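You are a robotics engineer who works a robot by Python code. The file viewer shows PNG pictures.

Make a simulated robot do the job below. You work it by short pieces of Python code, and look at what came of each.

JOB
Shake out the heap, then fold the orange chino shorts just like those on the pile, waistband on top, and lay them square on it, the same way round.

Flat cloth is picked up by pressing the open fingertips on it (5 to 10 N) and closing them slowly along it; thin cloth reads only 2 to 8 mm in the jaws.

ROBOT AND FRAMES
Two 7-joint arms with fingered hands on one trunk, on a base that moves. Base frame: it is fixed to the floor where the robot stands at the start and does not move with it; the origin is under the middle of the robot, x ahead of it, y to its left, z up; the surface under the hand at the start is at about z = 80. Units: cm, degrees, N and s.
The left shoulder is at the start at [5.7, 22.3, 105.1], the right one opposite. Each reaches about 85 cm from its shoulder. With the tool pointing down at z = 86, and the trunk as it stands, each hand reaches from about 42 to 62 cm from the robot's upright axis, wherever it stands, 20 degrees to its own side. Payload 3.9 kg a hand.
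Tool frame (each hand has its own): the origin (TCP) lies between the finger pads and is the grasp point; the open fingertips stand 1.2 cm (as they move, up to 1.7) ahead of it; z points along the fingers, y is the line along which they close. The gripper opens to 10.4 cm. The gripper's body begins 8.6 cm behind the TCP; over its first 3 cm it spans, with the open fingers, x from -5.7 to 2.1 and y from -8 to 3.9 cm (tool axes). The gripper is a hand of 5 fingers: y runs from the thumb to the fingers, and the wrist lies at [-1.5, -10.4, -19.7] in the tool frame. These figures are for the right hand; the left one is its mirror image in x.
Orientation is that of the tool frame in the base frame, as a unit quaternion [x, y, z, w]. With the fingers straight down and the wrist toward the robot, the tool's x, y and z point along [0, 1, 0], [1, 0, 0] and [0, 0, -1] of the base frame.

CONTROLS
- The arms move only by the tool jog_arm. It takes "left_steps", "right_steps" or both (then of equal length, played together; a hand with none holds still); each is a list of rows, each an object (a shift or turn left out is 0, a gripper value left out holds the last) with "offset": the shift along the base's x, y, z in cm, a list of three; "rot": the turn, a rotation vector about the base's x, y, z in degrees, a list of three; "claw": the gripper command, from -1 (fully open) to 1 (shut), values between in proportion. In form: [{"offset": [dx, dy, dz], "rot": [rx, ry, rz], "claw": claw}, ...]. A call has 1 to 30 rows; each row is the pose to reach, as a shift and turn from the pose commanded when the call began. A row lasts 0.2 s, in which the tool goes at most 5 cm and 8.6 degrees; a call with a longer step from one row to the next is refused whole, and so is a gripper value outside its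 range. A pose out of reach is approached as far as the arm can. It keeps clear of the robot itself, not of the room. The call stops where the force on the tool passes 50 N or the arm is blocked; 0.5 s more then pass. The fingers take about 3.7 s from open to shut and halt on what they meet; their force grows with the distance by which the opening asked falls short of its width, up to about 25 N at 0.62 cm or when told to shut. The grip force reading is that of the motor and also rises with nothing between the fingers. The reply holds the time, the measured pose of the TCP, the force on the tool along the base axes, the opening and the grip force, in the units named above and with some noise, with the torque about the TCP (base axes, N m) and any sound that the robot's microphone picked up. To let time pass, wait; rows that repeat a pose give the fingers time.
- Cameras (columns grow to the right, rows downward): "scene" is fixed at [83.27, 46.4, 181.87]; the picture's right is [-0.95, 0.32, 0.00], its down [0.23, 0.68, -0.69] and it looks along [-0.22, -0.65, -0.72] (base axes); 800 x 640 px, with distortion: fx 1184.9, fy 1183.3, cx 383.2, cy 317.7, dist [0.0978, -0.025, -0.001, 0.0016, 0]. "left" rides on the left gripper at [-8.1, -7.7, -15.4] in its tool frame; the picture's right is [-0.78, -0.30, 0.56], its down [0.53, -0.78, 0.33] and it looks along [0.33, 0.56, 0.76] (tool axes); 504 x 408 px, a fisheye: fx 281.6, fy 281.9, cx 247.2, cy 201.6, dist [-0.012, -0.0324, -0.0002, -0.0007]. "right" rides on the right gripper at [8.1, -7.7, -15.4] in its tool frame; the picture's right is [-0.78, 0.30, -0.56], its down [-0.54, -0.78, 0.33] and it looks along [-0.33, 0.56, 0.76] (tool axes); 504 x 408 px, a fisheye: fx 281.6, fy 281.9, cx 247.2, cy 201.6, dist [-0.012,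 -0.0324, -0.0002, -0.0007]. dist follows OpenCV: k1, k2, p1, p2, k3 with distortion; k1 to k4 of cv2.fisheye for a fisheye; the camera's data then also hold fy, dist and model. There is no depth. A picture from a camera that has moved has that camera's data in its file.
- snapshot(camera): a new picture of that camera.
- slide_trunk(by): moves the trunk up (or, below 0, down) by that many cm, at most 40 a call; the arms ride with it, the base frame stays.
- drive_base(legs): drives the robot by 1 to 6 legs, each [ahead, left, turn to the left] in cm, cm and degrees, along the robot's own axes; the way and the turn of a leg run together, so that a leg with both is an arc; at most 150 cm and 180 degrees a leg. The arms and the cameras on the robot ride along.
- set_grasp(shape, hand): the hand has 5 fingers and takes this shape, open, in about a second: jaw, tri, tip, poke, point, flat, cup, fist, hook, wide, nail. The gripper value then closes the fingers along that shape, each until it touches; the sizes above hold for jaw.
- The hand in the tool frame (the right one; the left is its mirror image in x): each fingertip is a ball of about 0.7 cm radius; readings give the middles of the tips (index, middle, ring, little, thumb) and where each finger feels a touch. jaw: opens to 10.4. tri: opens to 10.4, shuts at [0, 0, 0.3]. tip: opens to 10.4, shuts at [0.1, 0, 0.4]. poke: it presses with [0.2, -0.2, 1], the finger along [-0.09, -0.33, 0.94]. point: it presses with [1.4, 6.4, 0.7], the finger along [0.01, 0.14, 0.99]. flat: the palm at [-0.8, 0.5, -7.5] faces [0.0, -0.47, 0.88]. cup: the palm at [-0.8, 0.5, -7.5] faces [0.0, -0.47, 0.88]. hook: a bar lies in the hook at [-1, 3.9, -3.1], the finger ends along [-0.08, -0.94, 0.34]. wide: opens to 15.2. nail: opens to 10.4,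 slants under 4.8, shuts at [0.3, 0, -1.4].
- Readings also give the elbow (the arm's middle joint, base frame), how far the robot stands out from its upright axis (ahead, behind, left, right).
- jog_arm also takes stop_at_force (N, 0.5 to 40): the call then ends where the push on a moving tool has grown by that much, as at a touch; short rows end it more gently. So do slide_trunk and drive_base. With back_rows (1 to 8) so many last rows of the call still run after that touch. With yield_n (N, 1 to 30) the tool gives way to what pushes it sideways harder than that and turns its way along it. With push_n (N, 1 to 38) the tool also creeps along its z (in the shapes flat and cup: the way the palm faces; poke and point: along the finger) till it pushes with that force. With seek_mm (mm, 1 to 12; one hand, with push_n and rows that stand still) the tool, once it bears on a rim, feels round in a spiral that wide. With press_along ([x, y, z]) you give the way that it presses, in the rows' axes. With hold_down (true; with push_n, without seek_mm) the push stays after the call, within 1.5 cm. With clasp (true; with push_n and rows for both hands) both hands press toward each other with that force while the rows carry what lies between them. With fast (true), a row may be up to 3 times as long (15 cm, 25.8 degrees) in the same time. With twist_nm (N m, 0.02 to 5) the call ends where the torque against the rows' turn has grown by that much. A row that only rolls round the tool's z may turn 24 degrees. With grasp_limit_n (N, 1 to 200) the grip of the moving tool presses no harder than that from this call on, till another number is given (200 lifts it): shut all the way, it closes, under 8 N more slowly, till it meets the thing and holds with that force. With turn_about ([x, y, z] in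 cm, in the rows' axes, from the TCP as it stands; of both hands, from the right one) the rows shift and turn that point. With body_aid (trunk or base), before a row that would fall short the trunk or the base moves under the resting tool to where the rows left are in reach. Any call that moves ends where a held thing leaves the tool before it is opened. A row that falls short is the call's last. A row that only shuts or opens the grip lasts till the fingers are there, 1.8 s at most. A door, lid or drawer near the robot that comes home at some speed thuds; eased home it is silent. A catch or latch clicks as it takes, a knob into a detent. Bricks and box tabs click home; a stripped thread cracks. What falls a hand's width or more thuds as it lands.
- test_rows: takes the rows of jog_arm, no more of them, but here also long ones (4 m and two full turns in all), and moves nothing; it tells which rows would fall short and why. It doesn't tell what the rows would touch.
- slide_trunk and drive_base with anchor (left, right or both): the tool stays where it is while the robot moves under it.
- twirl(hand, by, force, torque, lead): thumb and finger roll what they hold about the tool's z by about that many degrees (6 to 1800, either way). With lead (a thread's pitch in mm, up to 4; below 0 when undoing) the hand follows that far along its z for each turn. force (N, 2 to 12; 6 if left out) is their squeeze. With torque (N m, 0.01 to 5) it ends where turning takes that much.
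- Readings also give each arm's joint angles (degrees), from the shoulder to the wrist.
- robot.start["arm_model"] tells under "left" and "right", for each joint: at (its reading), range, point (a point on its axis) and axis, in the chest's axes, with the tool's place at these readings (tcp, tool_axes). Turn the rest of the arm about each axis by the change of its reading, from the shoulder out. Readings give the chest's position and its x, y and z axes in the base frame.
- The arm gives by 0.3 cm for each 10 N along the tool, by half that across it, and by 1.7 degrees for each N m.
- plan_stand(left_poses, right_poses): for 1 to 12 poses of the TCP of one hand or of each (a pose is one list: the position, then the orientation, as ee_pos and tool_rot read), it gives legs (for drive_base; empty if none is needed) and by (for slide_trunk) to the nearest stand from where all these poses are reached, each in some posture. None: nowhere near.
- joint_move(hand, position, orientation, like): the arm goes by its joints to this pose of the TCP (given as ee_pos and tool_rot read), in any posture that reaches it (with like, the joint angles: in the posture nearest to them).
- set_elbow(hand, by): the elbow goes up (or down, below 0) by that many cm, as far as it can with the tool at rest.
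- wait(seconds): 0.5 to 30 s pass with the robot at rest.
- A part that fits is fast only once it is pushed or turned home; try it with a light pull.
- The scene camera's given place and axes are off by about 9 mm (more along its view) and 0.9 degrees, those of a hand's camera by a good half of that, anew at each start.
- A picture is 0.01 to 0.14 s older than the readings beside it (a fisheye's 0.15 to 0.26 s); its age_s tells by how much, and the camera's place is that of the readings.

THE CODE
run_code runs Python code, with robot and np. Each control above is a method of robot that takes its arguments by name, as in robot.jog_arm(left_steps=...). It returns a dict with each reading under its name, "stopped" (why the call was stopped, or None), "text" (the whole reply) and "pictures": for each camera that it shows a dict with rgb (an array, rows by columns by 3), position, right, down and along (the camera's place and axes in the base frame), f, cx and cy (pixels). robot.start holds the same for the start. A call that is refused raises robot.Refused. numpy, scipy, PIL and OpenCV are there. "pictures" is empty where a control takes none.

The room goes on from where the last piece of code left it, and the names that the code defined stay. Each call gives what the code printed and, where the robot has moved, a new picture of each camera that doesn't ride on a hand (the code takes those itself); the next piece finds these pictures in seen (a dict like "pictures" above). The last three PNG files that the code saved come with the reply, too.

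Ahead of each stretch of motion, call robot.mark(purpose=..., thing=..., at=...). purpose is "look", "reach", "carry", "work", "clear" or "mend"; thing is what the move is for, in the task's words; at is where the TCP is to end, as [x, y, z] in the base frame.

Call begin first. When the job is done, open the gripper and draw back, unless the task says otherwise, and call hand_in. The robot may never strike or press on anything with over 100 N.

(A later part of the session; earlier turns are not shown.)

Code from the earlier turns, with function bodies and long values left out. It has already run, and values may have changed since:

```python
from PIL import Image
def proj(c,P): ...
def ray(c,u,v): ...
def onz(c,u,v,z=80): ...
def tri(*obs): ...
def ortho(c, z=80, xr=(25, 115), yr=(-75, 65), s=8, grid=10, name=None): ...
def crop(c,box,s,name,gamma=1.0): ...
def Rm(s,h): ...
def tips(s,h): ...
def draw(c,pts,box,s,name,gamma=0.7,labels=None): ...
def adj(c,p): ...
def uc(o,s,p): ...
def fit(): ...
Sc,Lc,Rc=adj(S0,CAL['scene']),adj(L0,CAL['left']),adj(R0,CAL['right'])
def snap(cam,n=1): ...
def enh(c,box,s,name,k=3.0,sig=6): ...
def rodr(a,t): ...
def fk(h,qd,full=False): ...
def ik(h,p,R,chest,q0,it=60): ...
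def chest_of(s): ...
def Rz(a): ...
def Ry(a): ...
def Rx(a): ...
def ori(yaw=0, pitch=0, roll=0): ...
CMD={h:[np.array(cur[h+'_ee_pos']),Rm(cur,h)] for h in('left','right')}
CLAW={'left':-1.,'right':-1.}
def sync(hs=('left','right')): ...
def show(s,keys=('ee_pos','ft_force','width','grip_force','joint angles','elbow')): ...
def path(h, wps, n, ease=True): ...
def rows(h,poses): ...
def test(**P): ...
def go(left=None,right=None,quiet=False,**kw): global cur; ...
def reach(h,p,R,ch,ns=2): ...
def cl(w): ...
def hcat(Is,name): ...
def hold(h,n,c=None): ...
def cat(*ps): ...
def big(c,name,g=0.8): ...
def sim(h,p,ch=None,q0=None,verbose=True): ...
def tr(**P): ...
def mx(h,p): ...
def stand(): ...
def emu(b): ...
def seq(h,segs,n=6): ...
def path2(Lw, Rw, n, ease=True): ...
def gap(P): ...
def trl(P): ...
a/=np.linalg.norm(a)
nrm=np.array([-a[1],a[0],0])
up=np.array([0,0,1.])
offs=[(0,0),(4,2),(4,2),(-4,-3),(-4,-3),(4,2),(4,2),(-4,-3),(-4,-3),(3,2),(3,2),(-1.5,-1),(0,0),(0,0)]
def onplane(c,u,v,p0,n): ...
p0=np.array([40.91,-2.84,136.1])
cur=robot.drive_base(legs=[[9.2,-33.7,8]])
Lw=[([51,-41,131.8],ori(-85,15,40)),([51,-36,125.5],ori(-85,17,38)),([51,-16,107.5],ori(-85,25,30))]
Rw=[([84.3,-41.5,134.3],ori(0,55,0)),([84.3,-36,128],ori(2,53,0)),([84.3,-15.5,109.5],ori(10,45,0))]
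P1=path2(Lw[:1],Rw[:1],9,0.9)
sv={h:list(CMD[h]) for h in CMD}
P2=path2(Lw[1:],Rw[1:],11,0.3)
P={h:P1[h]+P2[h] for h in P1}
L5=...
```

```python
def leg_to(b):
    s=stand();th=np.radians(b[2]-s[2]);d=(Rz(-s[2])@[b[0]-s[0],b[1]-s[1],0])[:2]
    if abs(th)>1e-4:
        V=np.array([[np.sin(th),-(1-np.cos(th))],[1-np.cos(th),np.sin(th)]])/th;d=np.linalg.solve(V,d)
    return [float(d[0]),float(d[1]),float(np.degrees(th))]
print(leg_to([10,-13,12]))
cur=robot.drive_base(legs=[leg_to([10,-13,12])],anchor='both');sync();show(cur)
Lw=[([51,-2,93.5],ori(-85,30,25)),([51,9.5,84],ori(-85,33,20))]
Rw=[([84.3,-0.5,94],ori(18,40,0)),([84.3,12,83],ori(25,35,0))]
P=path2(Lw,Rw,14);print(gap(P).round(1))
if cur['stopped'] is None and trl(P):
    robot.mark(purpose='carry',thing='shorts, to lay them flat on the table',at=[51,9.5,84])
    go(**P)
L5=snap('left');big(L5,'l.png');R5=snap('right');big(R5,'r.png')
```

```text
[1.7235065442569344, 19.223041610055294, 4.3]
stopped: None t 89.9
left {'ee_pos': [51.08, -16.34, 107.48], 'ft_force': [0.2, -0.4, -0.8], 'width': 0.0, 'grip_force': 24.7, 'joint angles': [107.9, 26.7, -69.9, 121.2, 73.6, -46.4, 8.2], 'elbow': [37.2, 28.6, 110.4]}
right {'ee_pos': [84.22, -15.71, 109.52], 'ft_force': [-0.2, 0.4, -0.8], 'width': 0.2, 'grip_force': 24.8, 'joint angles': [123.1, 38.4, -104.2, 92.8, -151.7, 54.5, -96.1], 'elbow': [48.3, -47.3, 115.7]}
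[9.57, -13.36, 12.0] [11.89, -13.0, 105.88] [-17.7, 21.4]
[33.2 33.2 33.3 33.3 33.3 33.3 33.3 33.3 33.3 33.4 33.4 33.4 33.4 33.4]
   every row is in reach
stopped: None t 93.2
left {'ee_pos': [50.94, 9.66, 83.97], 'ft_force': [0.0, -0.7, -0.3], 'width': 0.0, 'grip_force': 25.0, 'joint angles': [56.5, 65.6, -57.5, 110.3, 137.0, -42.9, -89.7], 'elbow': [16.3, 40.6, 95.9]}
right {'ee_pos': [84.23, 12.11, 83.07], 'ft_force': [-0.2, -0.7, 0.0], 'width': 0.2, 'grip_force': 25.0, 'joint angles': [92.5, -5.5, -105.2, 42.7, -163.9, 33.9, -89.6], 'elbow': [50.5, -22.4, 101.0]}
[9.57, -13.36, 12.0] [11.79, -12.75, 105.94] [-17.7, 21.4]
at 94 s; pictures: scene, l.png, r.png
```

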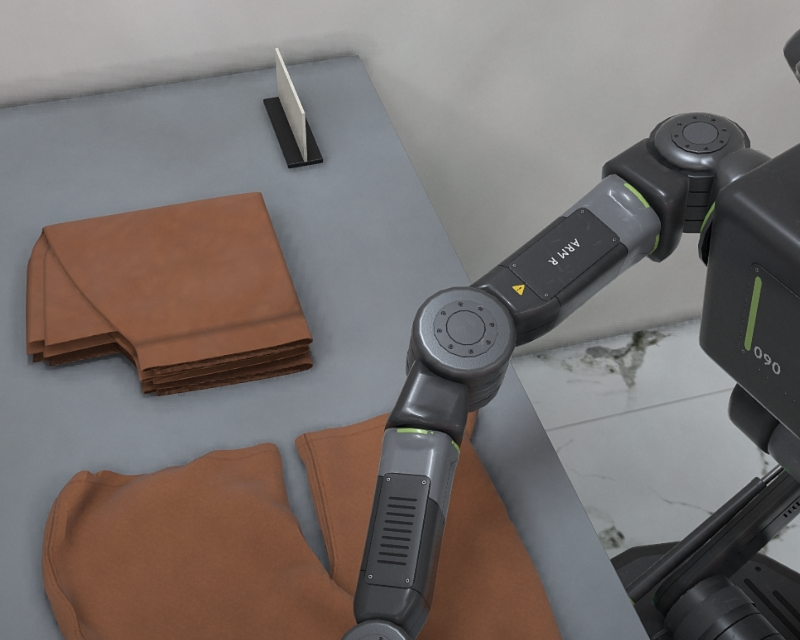

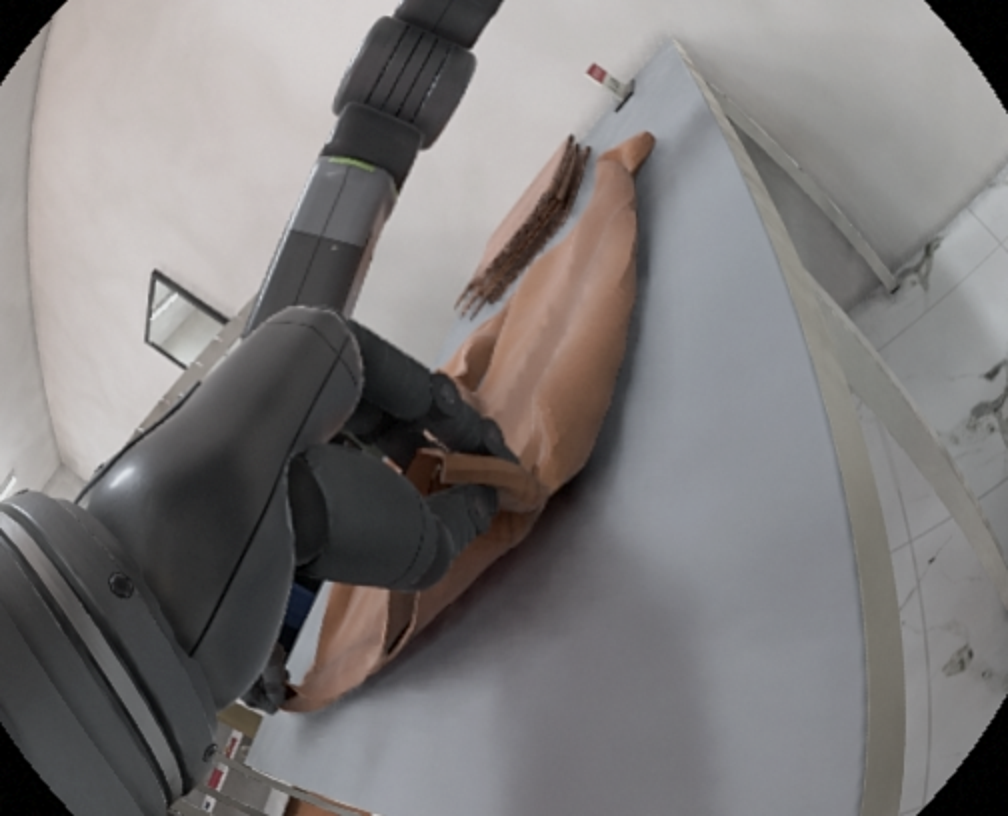

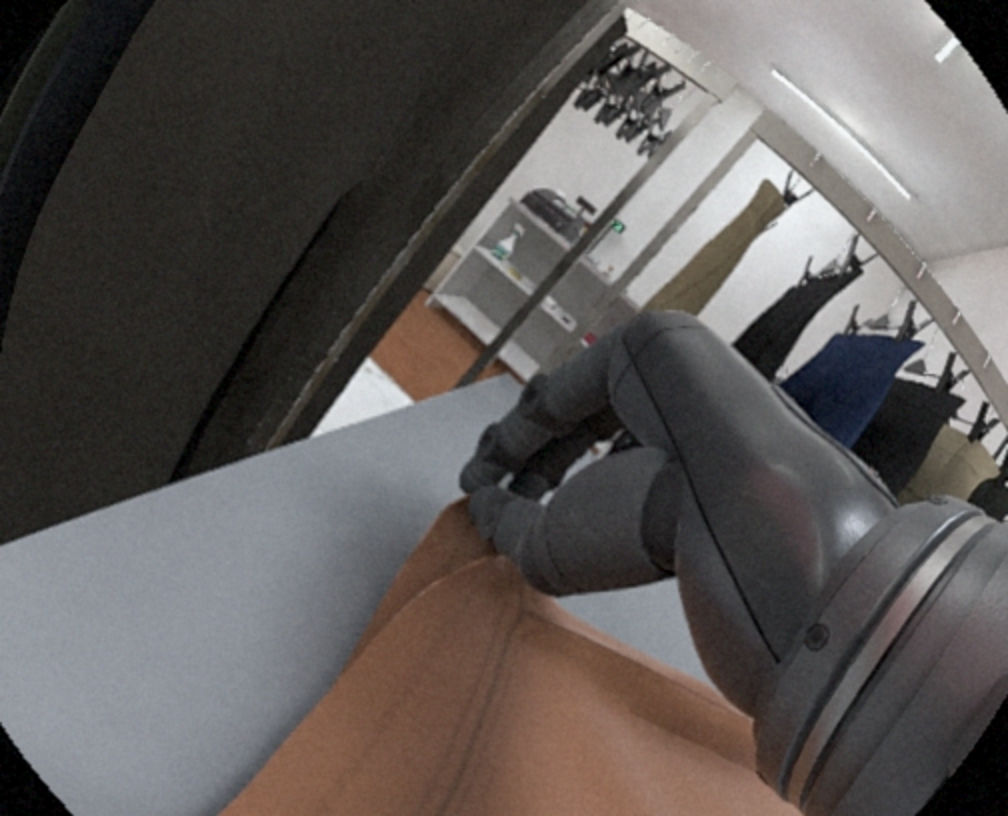

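```python
p0,Rr=CMD['right']
p=[(p0+[0,0,-0.5],Rr,cl(1.5)),(p0+[0,0,-0.5],Rr,cl(2.6))]+[(p0+[0,0.3,0.5],Rr,cl(3)),(p0+[-0.3,0.5,3],Rr,cl(3.5))]
sv=list(CMD['right']);svc=CLAW['right'];CMD['right']=[p[-1][0],Rr];CLAW['right']=p[-1][2]
p+=path('right',[([81,6,95],ori(22,22),cl(5)),([75,-14,106],ori(10,0),cl(7))],14,ease=False)
CMD['right']=sv;CLAW['right']=svc
if tr(right=p):
    robot.mark(purpose='reach',thing='far hem of the shorts, to pull it flat',at=[75,-14,106])
    go(right=p)
    R6=snap('right',3);S6=snap('scene');L6=snap('left');big(R6,'r.png')
    hcat([ortho(R6,80.5,(30,105),(-50,25),11,5),ortho(S6,80.5,(30,105),(-50,0),11,5)],'a.png')
```

```text
every row is in reach
stopped: None t 98.8
left {'ee_pos': [50.94, 9.62, 83.98], 'ft_force': [0.0, -0.5, -0.3], 'width': 0.0, 'grip_force': 25.2, 'joint angles': [56.5, 65.6, -57.5, 110.3, 137.0, -43.0, -89.7], 'elbow': [16.3, 40.6, 95.8]}
right {'ee_pos': [74.98, -13.98, 106.08], 'ft_force': [0.2, 0.2, -0.2], 'width': 6.88, 'grip_force': 0.1, 'joint angles': [121.3, 29.0, -87.0, 76.8, -102.8, 83.6, -130.1], 'elbow': [49.9, -42.1, 116.5]}
[9.57, -13.36, 12.0] [11.79, -12.86, 105.91] [-17.7, 21.4]
at 99 s; pictures: scene, r.png, a.png
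```

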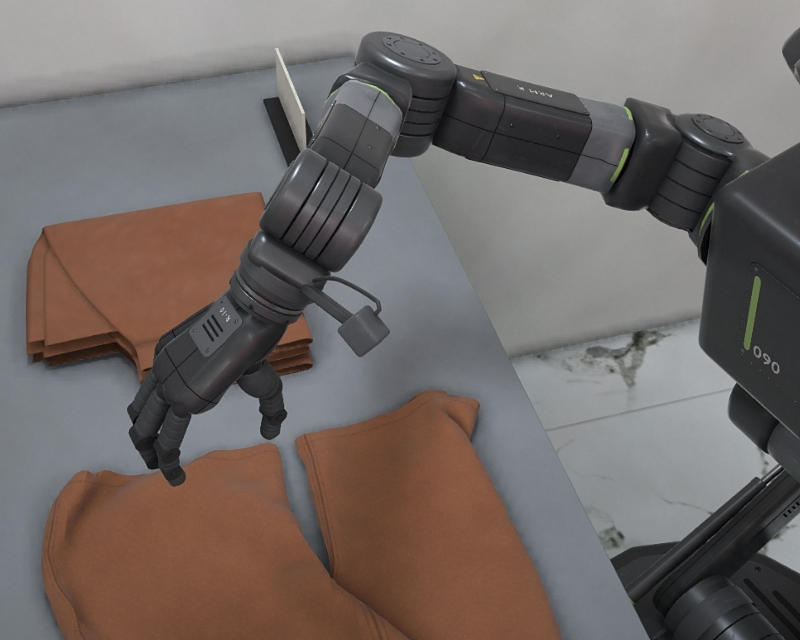

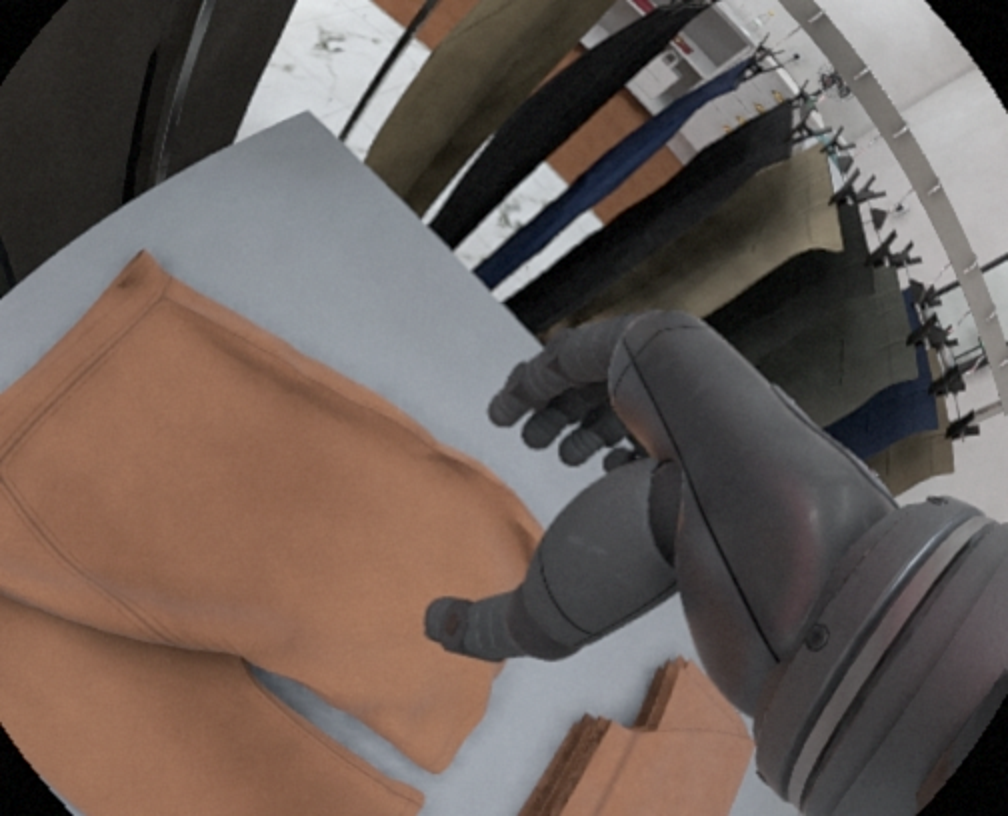

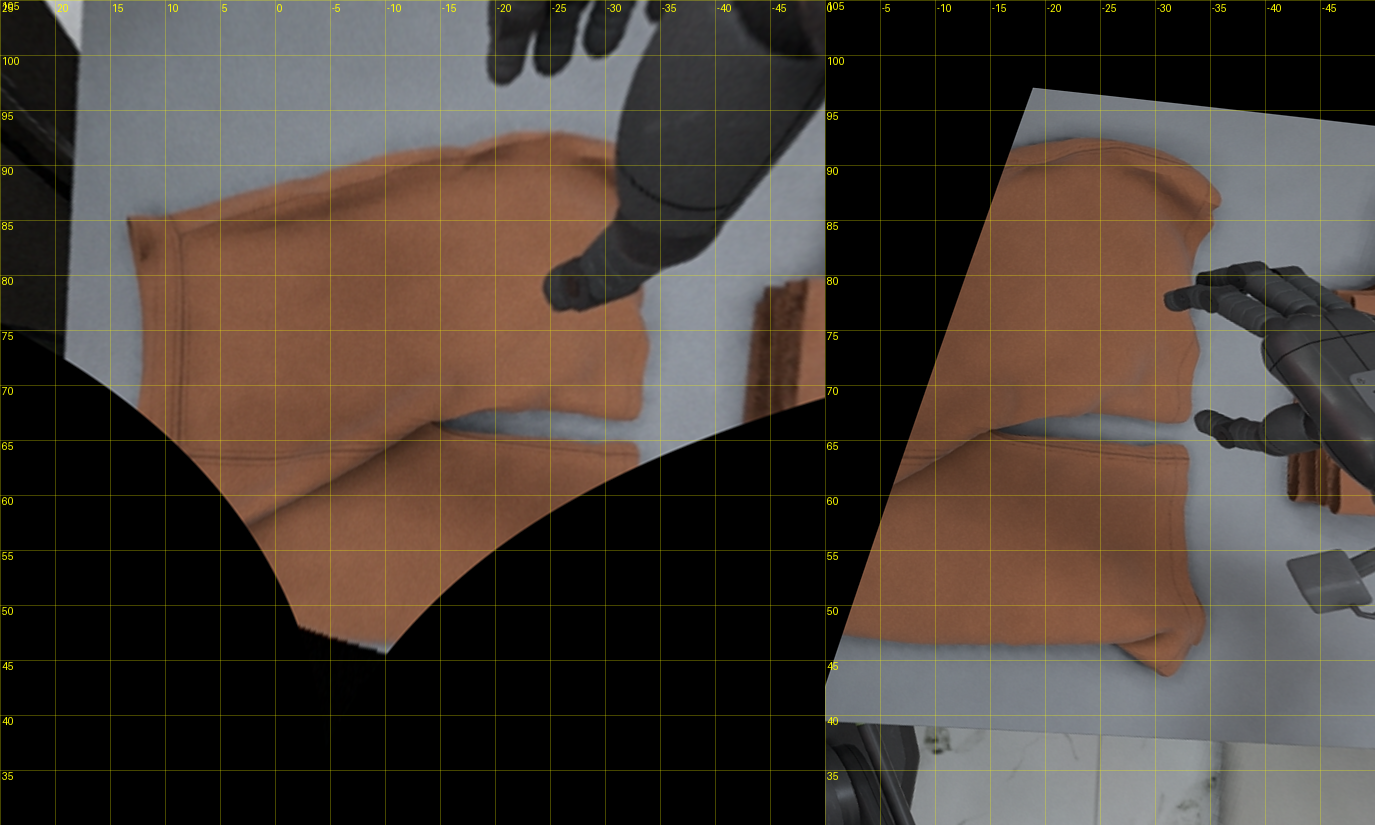

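```python
S6=snap('scene',4)
enh(S6,(25,420,305,640),5,'a.png',3,3)
enh(S6,(280,370,570,640),4,'b.png',3,3)
enh(L6,(215,50,345,290),5,'c.png',2,3)
```

```text
at 99 s; pictures: a.png, b.png, c.png
```

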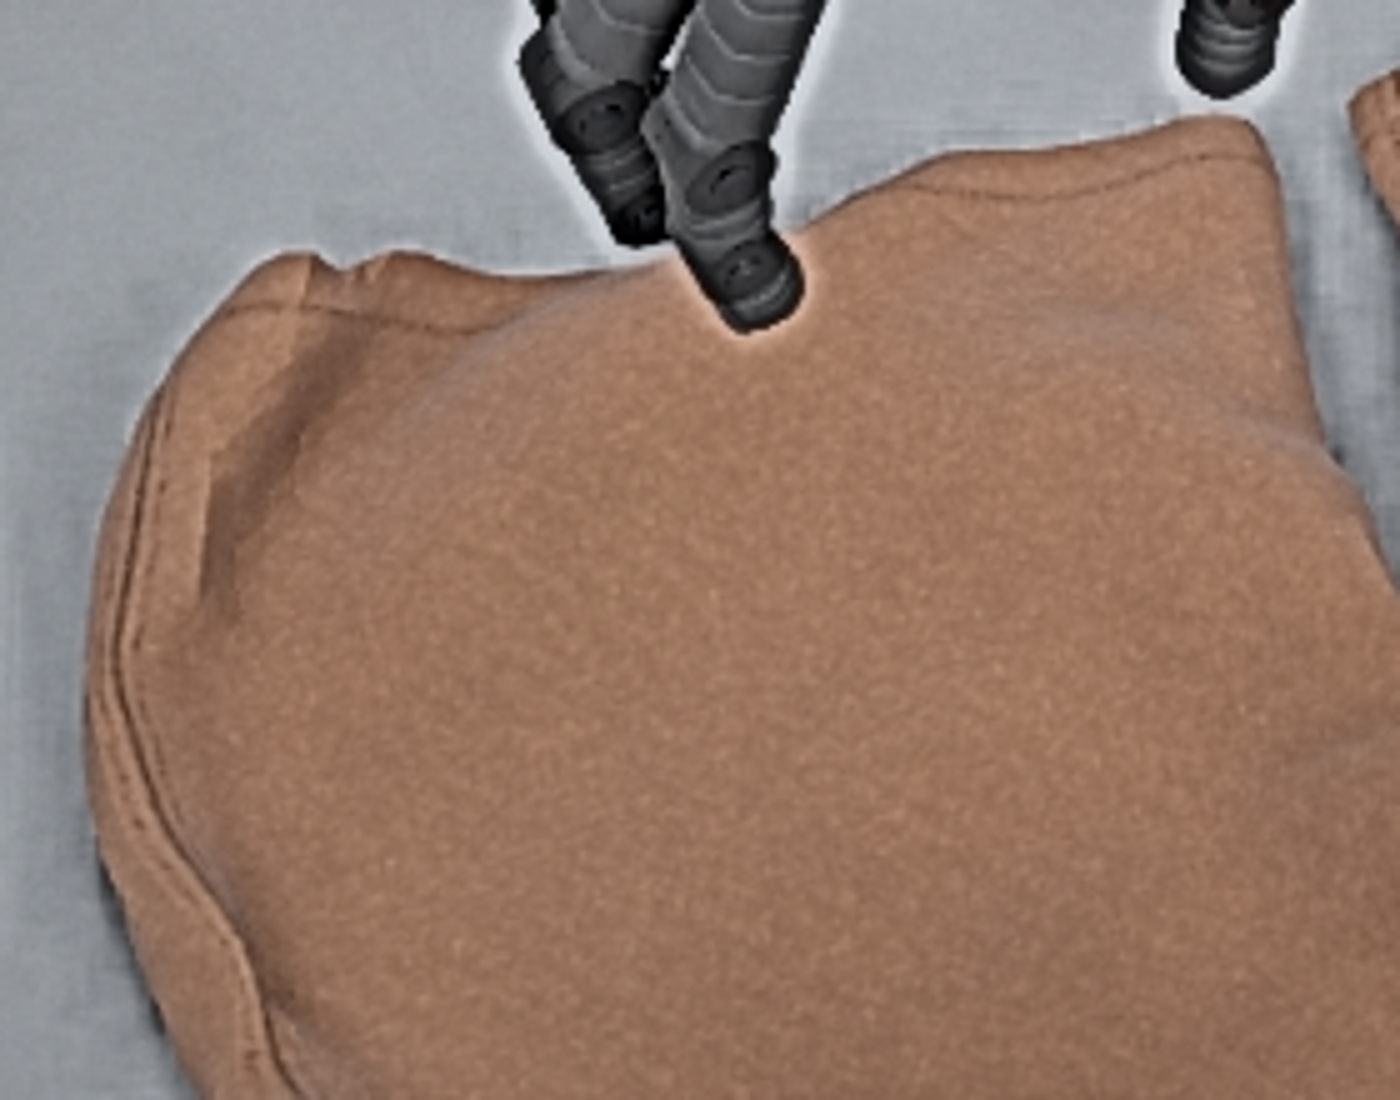

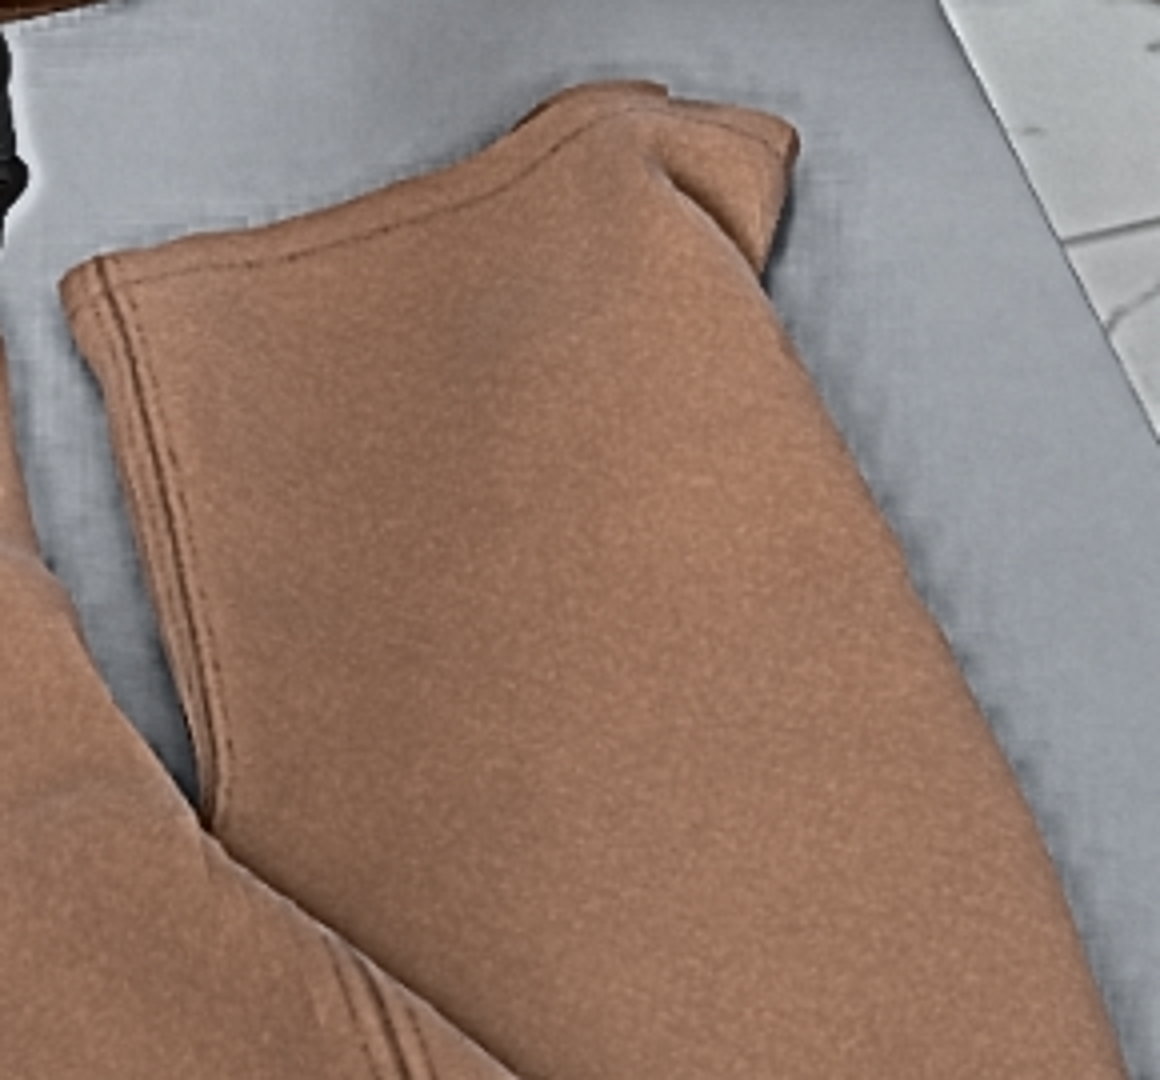

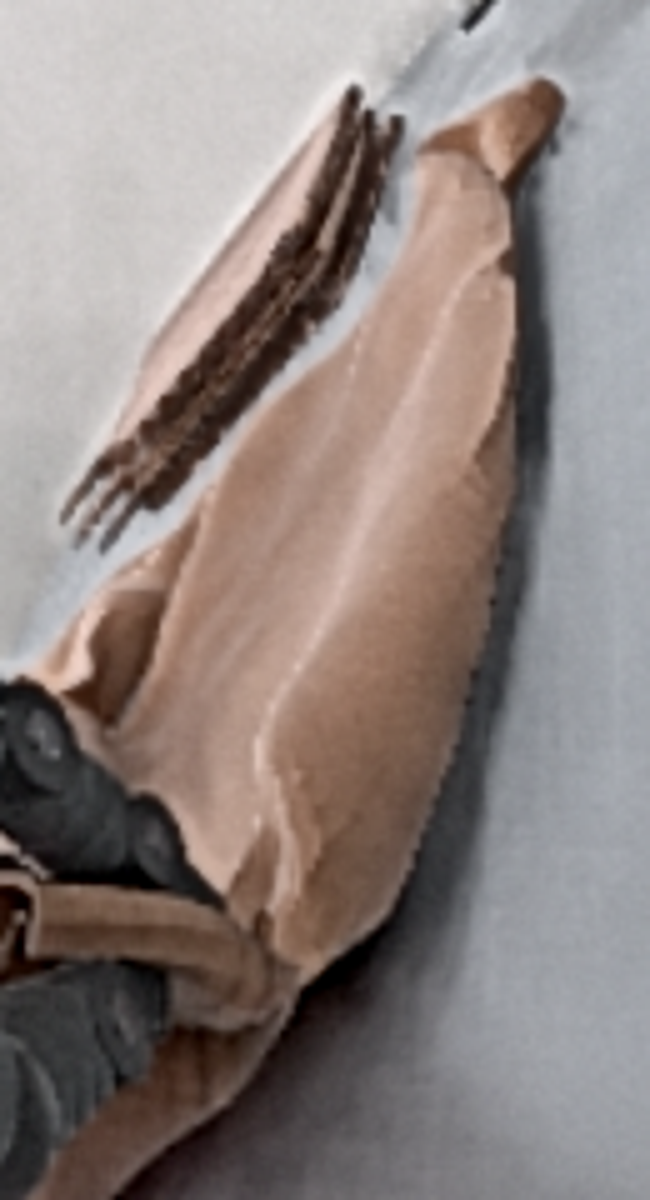

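```python
p=path('right',[([85,-30,90],ori(-10,5),cl(7.5))],10)
if tr(right=p):
    robot.mark(purpose='reach',thing='far hem of the shorts, to pull it flat',at=[87,-31,81.5])
    go(right=p)
    R7=snap('right',3);S7=snap('scene');big(R7,'r.png')
    hcat([ortho(R7,80.5,(60,100),(-45,-10),20,5),ortho(S6,80.5,(60,100),(-45,-10),20,5)],'a.png')
```

```text
every row is in reach
stopped: None t 102.2
left {'ee_pos': [50.95, 9.58, 83.98], 'ft_force': [0.1, -0.5, -0.3], 'width': 0.0, 'grip_force': 24.7, 'joint angles': [56.5, 65.6, -57.5, 110.3, 137.0, -42.9, -89.7], 'elbow': [16.3, 40.6, 95.8]}
right {'ee_pos': [85.03, -29.95, 90.05], 'ft_force': [0.5, 0.0, -0.4], 'width': 7.38, 'grip_force': 0.1, 'joint angles': [106.2, 42.1, -94.8, 73.6, -120.6, 67.3, -119.9], 'elbow': [49.3, -48.7, 108.2]}
[9.57, -13.36, 12.0] [11.81, -12.92, 105.91] [-17.7, 21.4]
at 102 s; pictures: scene, r.png, a.png
```

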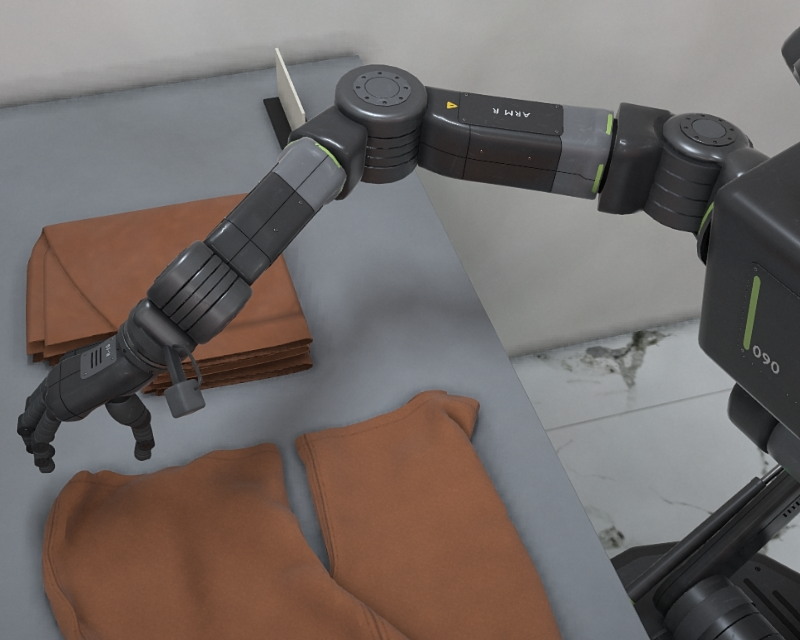

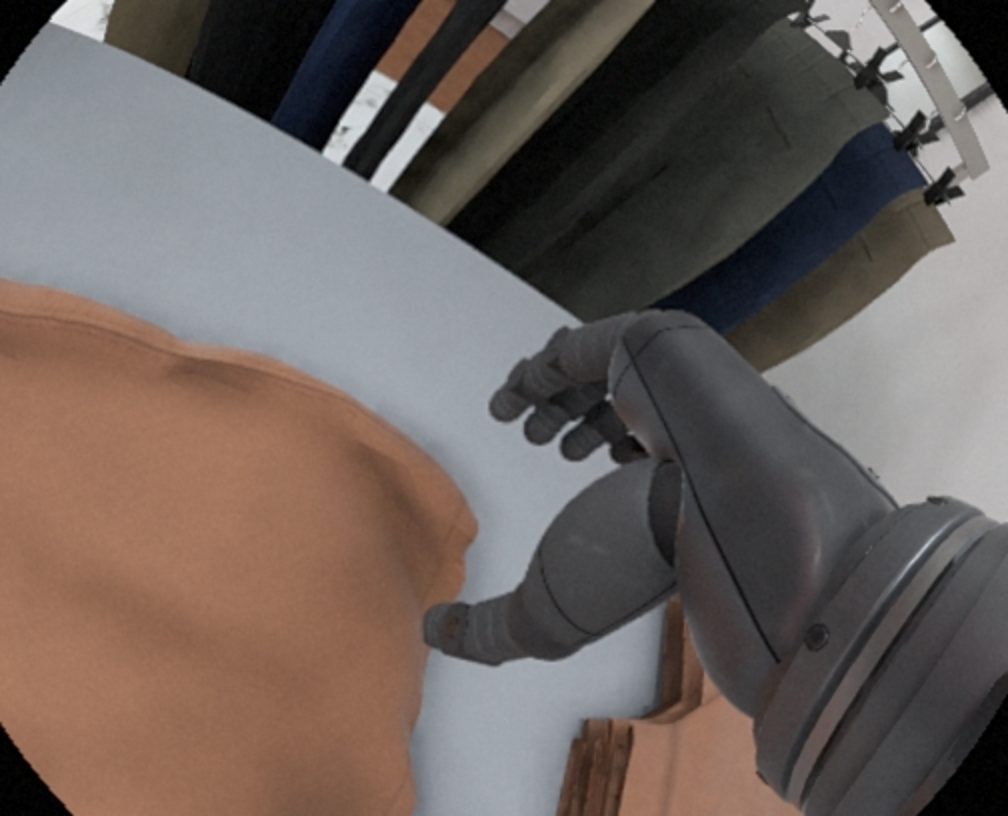

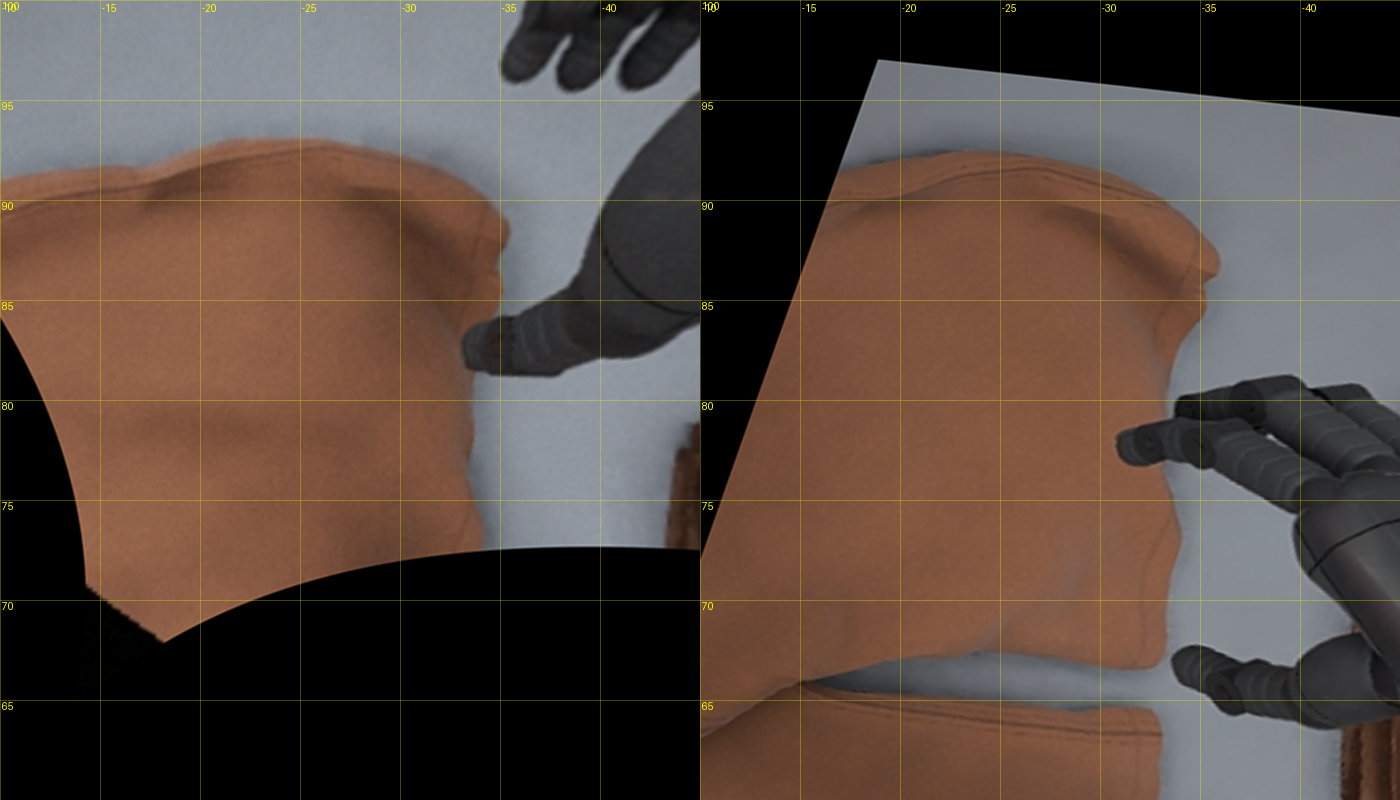

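```python
G=ori(-28,0)
p=path('right',[([88.3,-31.3,86],G,cl(6.4)),([88.5,-31.4,81.7],G,cl(6))],8)
p+=[(p[-1][0],G,c) for c in(0.4,1,1)]
if tr(right=p):
    go(right=p)
    R7=snap('right');S7=snap('scene')
    hcat([crop(R7,(150,150,330,330),4,'t.png',0.7),crop(S7,(0,400,180,580),4,'t.png',0.7)],'a.png')
```

```text
every row is in reach
stopped: None t 107.2
left {'ee_pos': [50.94, 9.6, 83.98], 'ft_force': [-0.1, -0.4, -0.5], 'width': 0.0, 'grip_force': 25.0, 'joint angles': [56.5, 65.6, -57.5, 110.3, 137.0, -42.9, -89.7], 'elbow': [16.2, 40.6, 95.9]}
right {'ee_pos': [88.49, -31.37, 81.79], 'ft_force': [0.1, 0.1, 0.8], 'width': 0.0, 'grip_force': 24.8, 'joint angles': [98.5, 30.0, -96.3, 50.3, -120.7, 67.9, -111.1], 'elbow': [51.9, -42.2, 104.6]}
[9.57, -13.36, 12.0] [11.81, -12.9, 105.91] [-17.7, 21.4]
at 107 s; pictures: scene, t.png, a.png
```

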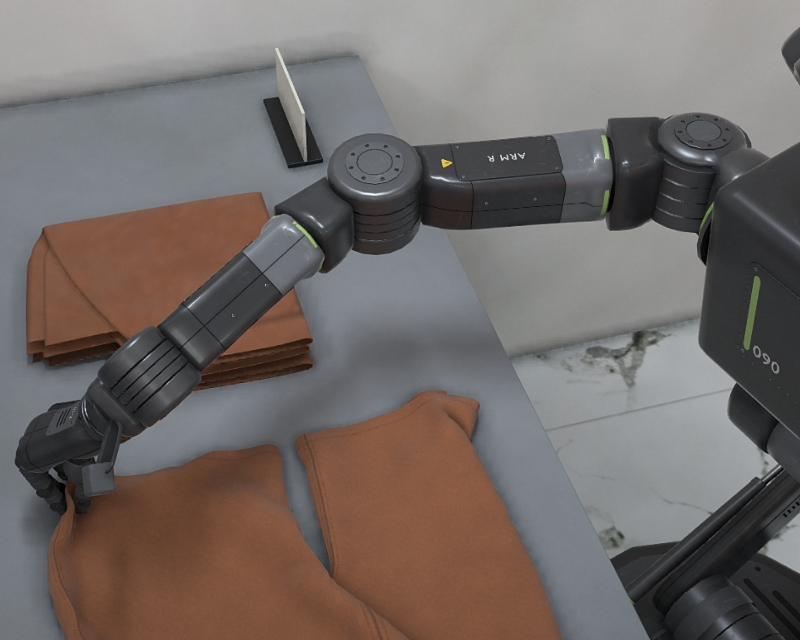

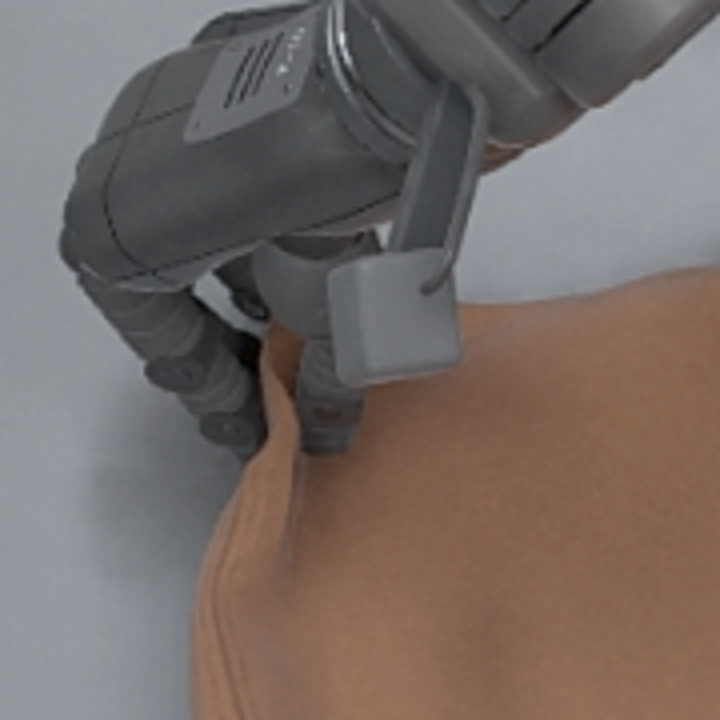

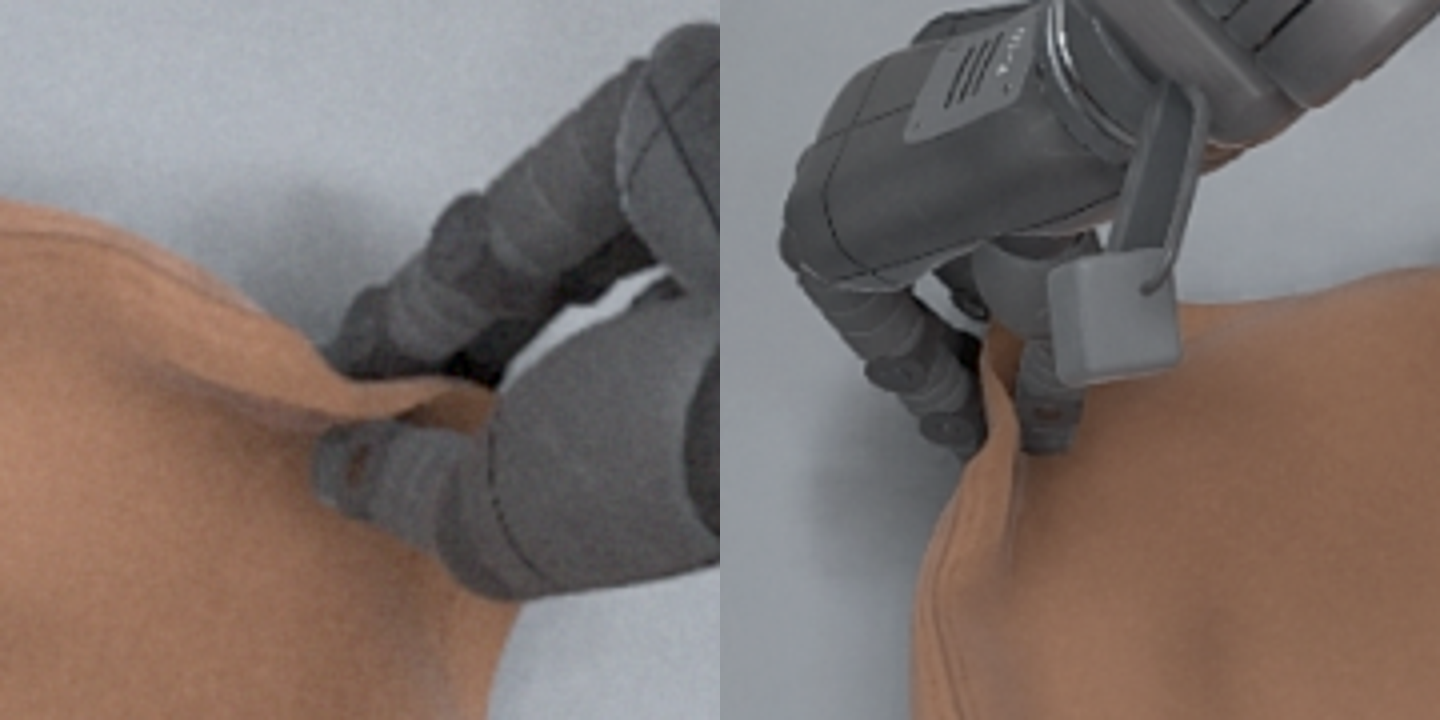

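```python
p=path('right',[([90.5,-32.2,85],ori(-22,5)),([93.3,-32.6,83],ori(-12,10))],8)
if tr(right=p):
    robot.mark(purpose='work',thing='far leg of the shorts: pull it flat',at=[93.3,-32.6,83])
    go(right=p)
    R7=snap('right');S7=snap('scene');big(R7,'r.png')
    ortho(S7,80.5,(35,100),(-50,-5),16,5,'a.png')
```

```text
every row is in reach
stopped: None t 109.3
left {'ee_pos': [50.98, 9.56, 83.98], 'ft_force': [1.2, -1.6, -0.4], 'width': 0.0, 'grip_force': 24.9, 'joint angles': [56.5, 65.6, -57.5, 110.3, 137.0, -43.0, -89.7], 'elbow': [16.3, 40.6, 95.8]}
right {'ee_pos': [93.29, -32.48, 83.08], 'ft_force': [-0.8, 1.6, -0.5], 'width': 0.0, 'grip_force': 25.4, 'joint angles': [97.4, 31.4, -96.1, 46.4, -123.1, 50.1, -125.6], 'elbow': [51.6, -43.0, 104.1]}
[9.57, -13.36, 12.0] [11.84, -12.9, 105.91] [-17.7, 21.4]
at 110 s; pictures: scene, r.png, a.png
```

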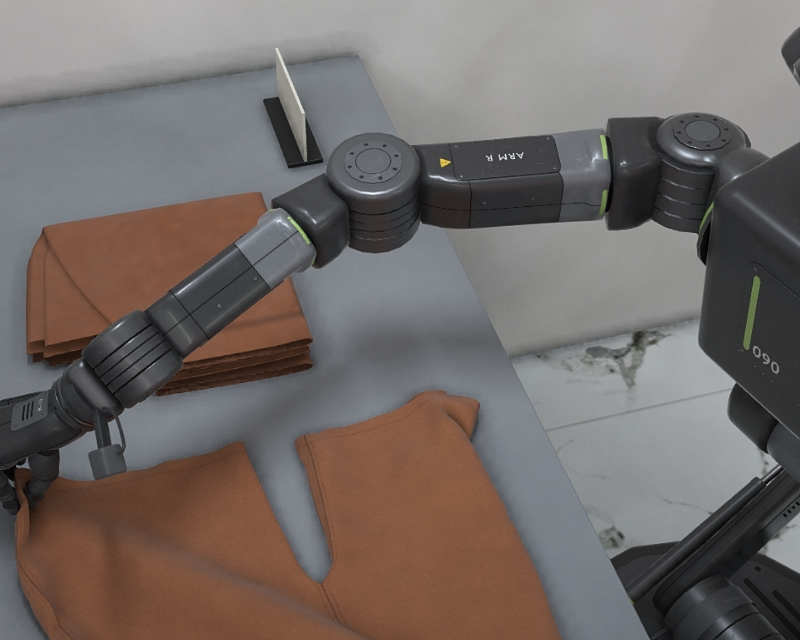

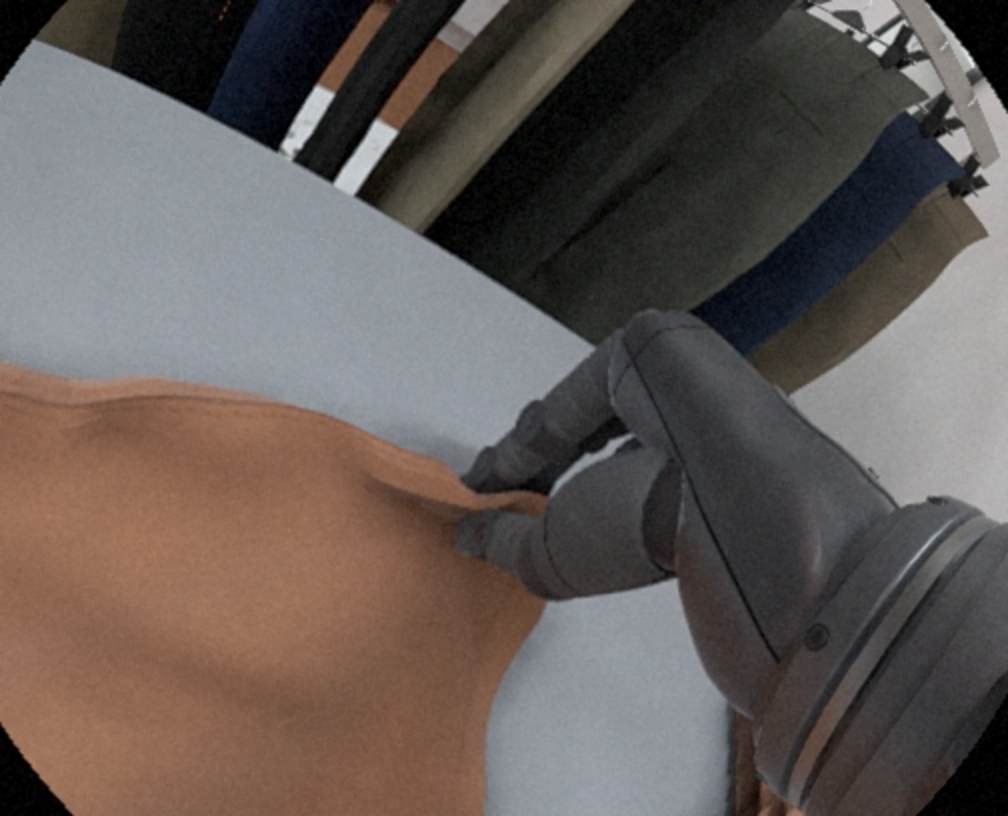

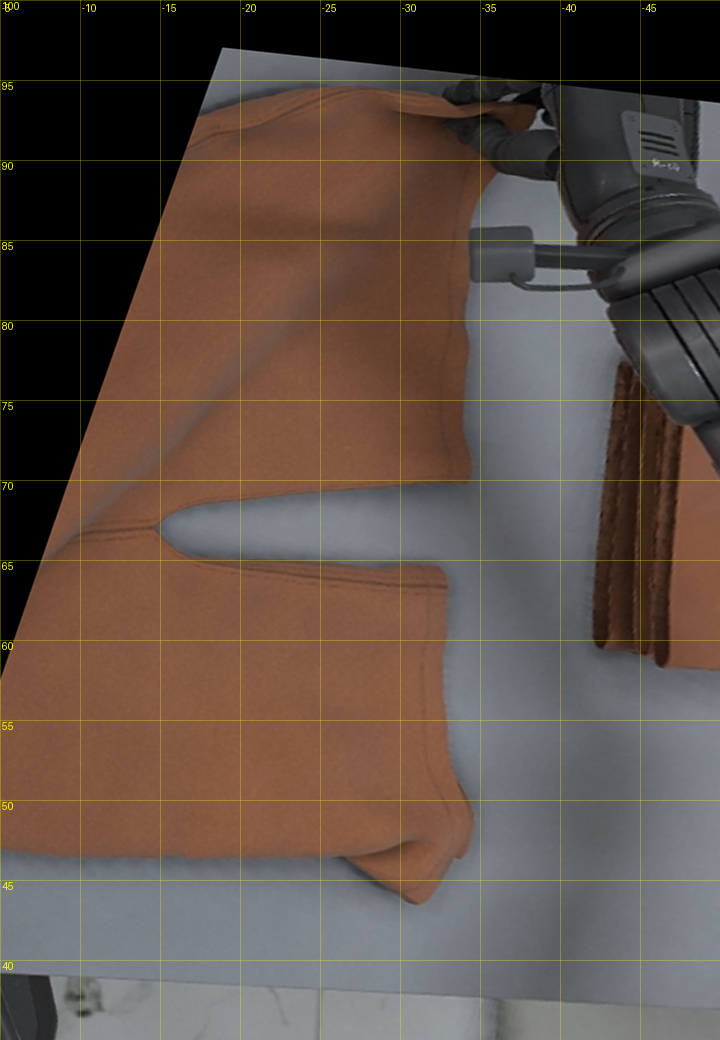

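```python
for o in[(0,0,0),(30,0,0),(50,0,0),(65,0,0),(80,0,0),(95,0,0)]:
    p=path('right',[([75,-32,97],ori(o[0]/3,0)),([46,-32,92],ori(*o)),([44.5,-31,81.3],ori(*o))],26);print(o);tr(right=p);sim('right',p)
```

```text
(0, 0, 0)
   right hand would fall short: row 17, 18, 19, 20, 21, 22, 23, 24, 25, 26 (row 17: joint 4 at its end (1 is at the shoulder); short by 1.2 cm and 0.0 degrees; the last pose is in reach with the trunk moved by 15.0 cm; with body_aid the robot looks for a place from which the rows are in reach)
   right [ 137.   64. -140.  141. -115.   68.  -90.] err 7.5 elbow [ 39. -59. 114.] wrist [ 45. -32. 103.]
(30, 0, 0)
   right hand would fall short: row 18, 19, 20, 21, 22, 23, 24, 25, 26 (row 18: joint 4 at its end (1 is at the shoulder); short by 1.9 cm and 1.0 degrees; the last pose is in reach with the trunk moved by 10.0 cm; with body_aid the robot looks for a place from which the rows are in reach)
   right [ 135.   93. -136.  141. -108.   54. -148.] err 5.6 elbow [ 28. -66. 104.] wrist [ 44. -40. 101.]
(50, 0, 0)
   right hand would fall short: row 19, 20, 21, 22, 23, 24, 25, 26 (row 19: joint 4 at its end (1 is at the shoulder); short by 0.5 cm and 1.0 degrees; the last pose is in reach with the trunk moved by 5.0 cm; with body_aid the robot looks for a place from which the rows are in reach)
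   right [ 124.   96. -125.  141.  -98.   50. -169.] err 3.9 elbow [ 26. -66. 104.] wrist [ 43. -42. 101.]
(65, 0, 0)
   right hand would fall short: row 19, 20, 21, 22, 23, 24, 25, 26 (row 19: joint 7 at its end (1 is at the shoulder); short by 1.2 cm and 3.0 degrees; the last pose is in reach with the trunk moved by 5.0 cm; with body_aid the robot looks for a place from which the rows are in reach)
   right [ 140.   82. -144.  141. -101.   47. -169.] err 4.7 elbow [ 32. -64. 108.] wrist [ 44. -37. 101.]
(80, 0, 0)
   right hand would fall short: row 14, 15, 16, 17, 18, 19, 20, 21, 22, 23, 24, 25, 26 (row 14: joint 7 at its end (1 is at the shoulder); short by 2.4 cm and 4.0 degrees; another posture of the arm reaches the last pose; with body_aid the robot looks for a place from which the rows are in reach)
   right [ 137.   71. -144.  141. -104.   42. -169.] err 8.0 elbow [ 37. -62. 111.] wrist [ 45. -34. 101.]
(95, 0, 0)
   right hand would fall short: row 11, 12, 13, 14, 15, 16, 17, 18, 19, 20, 21, 22, 23, 24, 25, 26 (row 11: joint 7 at its end (1 is at the shoulder); short by 0.5 cm and 2.0 degrees; another posture of the arm reaches the last pose; with body_aid the robot looks for a place from which the rows are in reach)
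   right [ 137.   73. -144.  141. -116.   46. -169.] err 13.6 elbow [ 36. -62. 111.] wrist [ 45. -35. 100.]
at 110 s; pictures: scene
```

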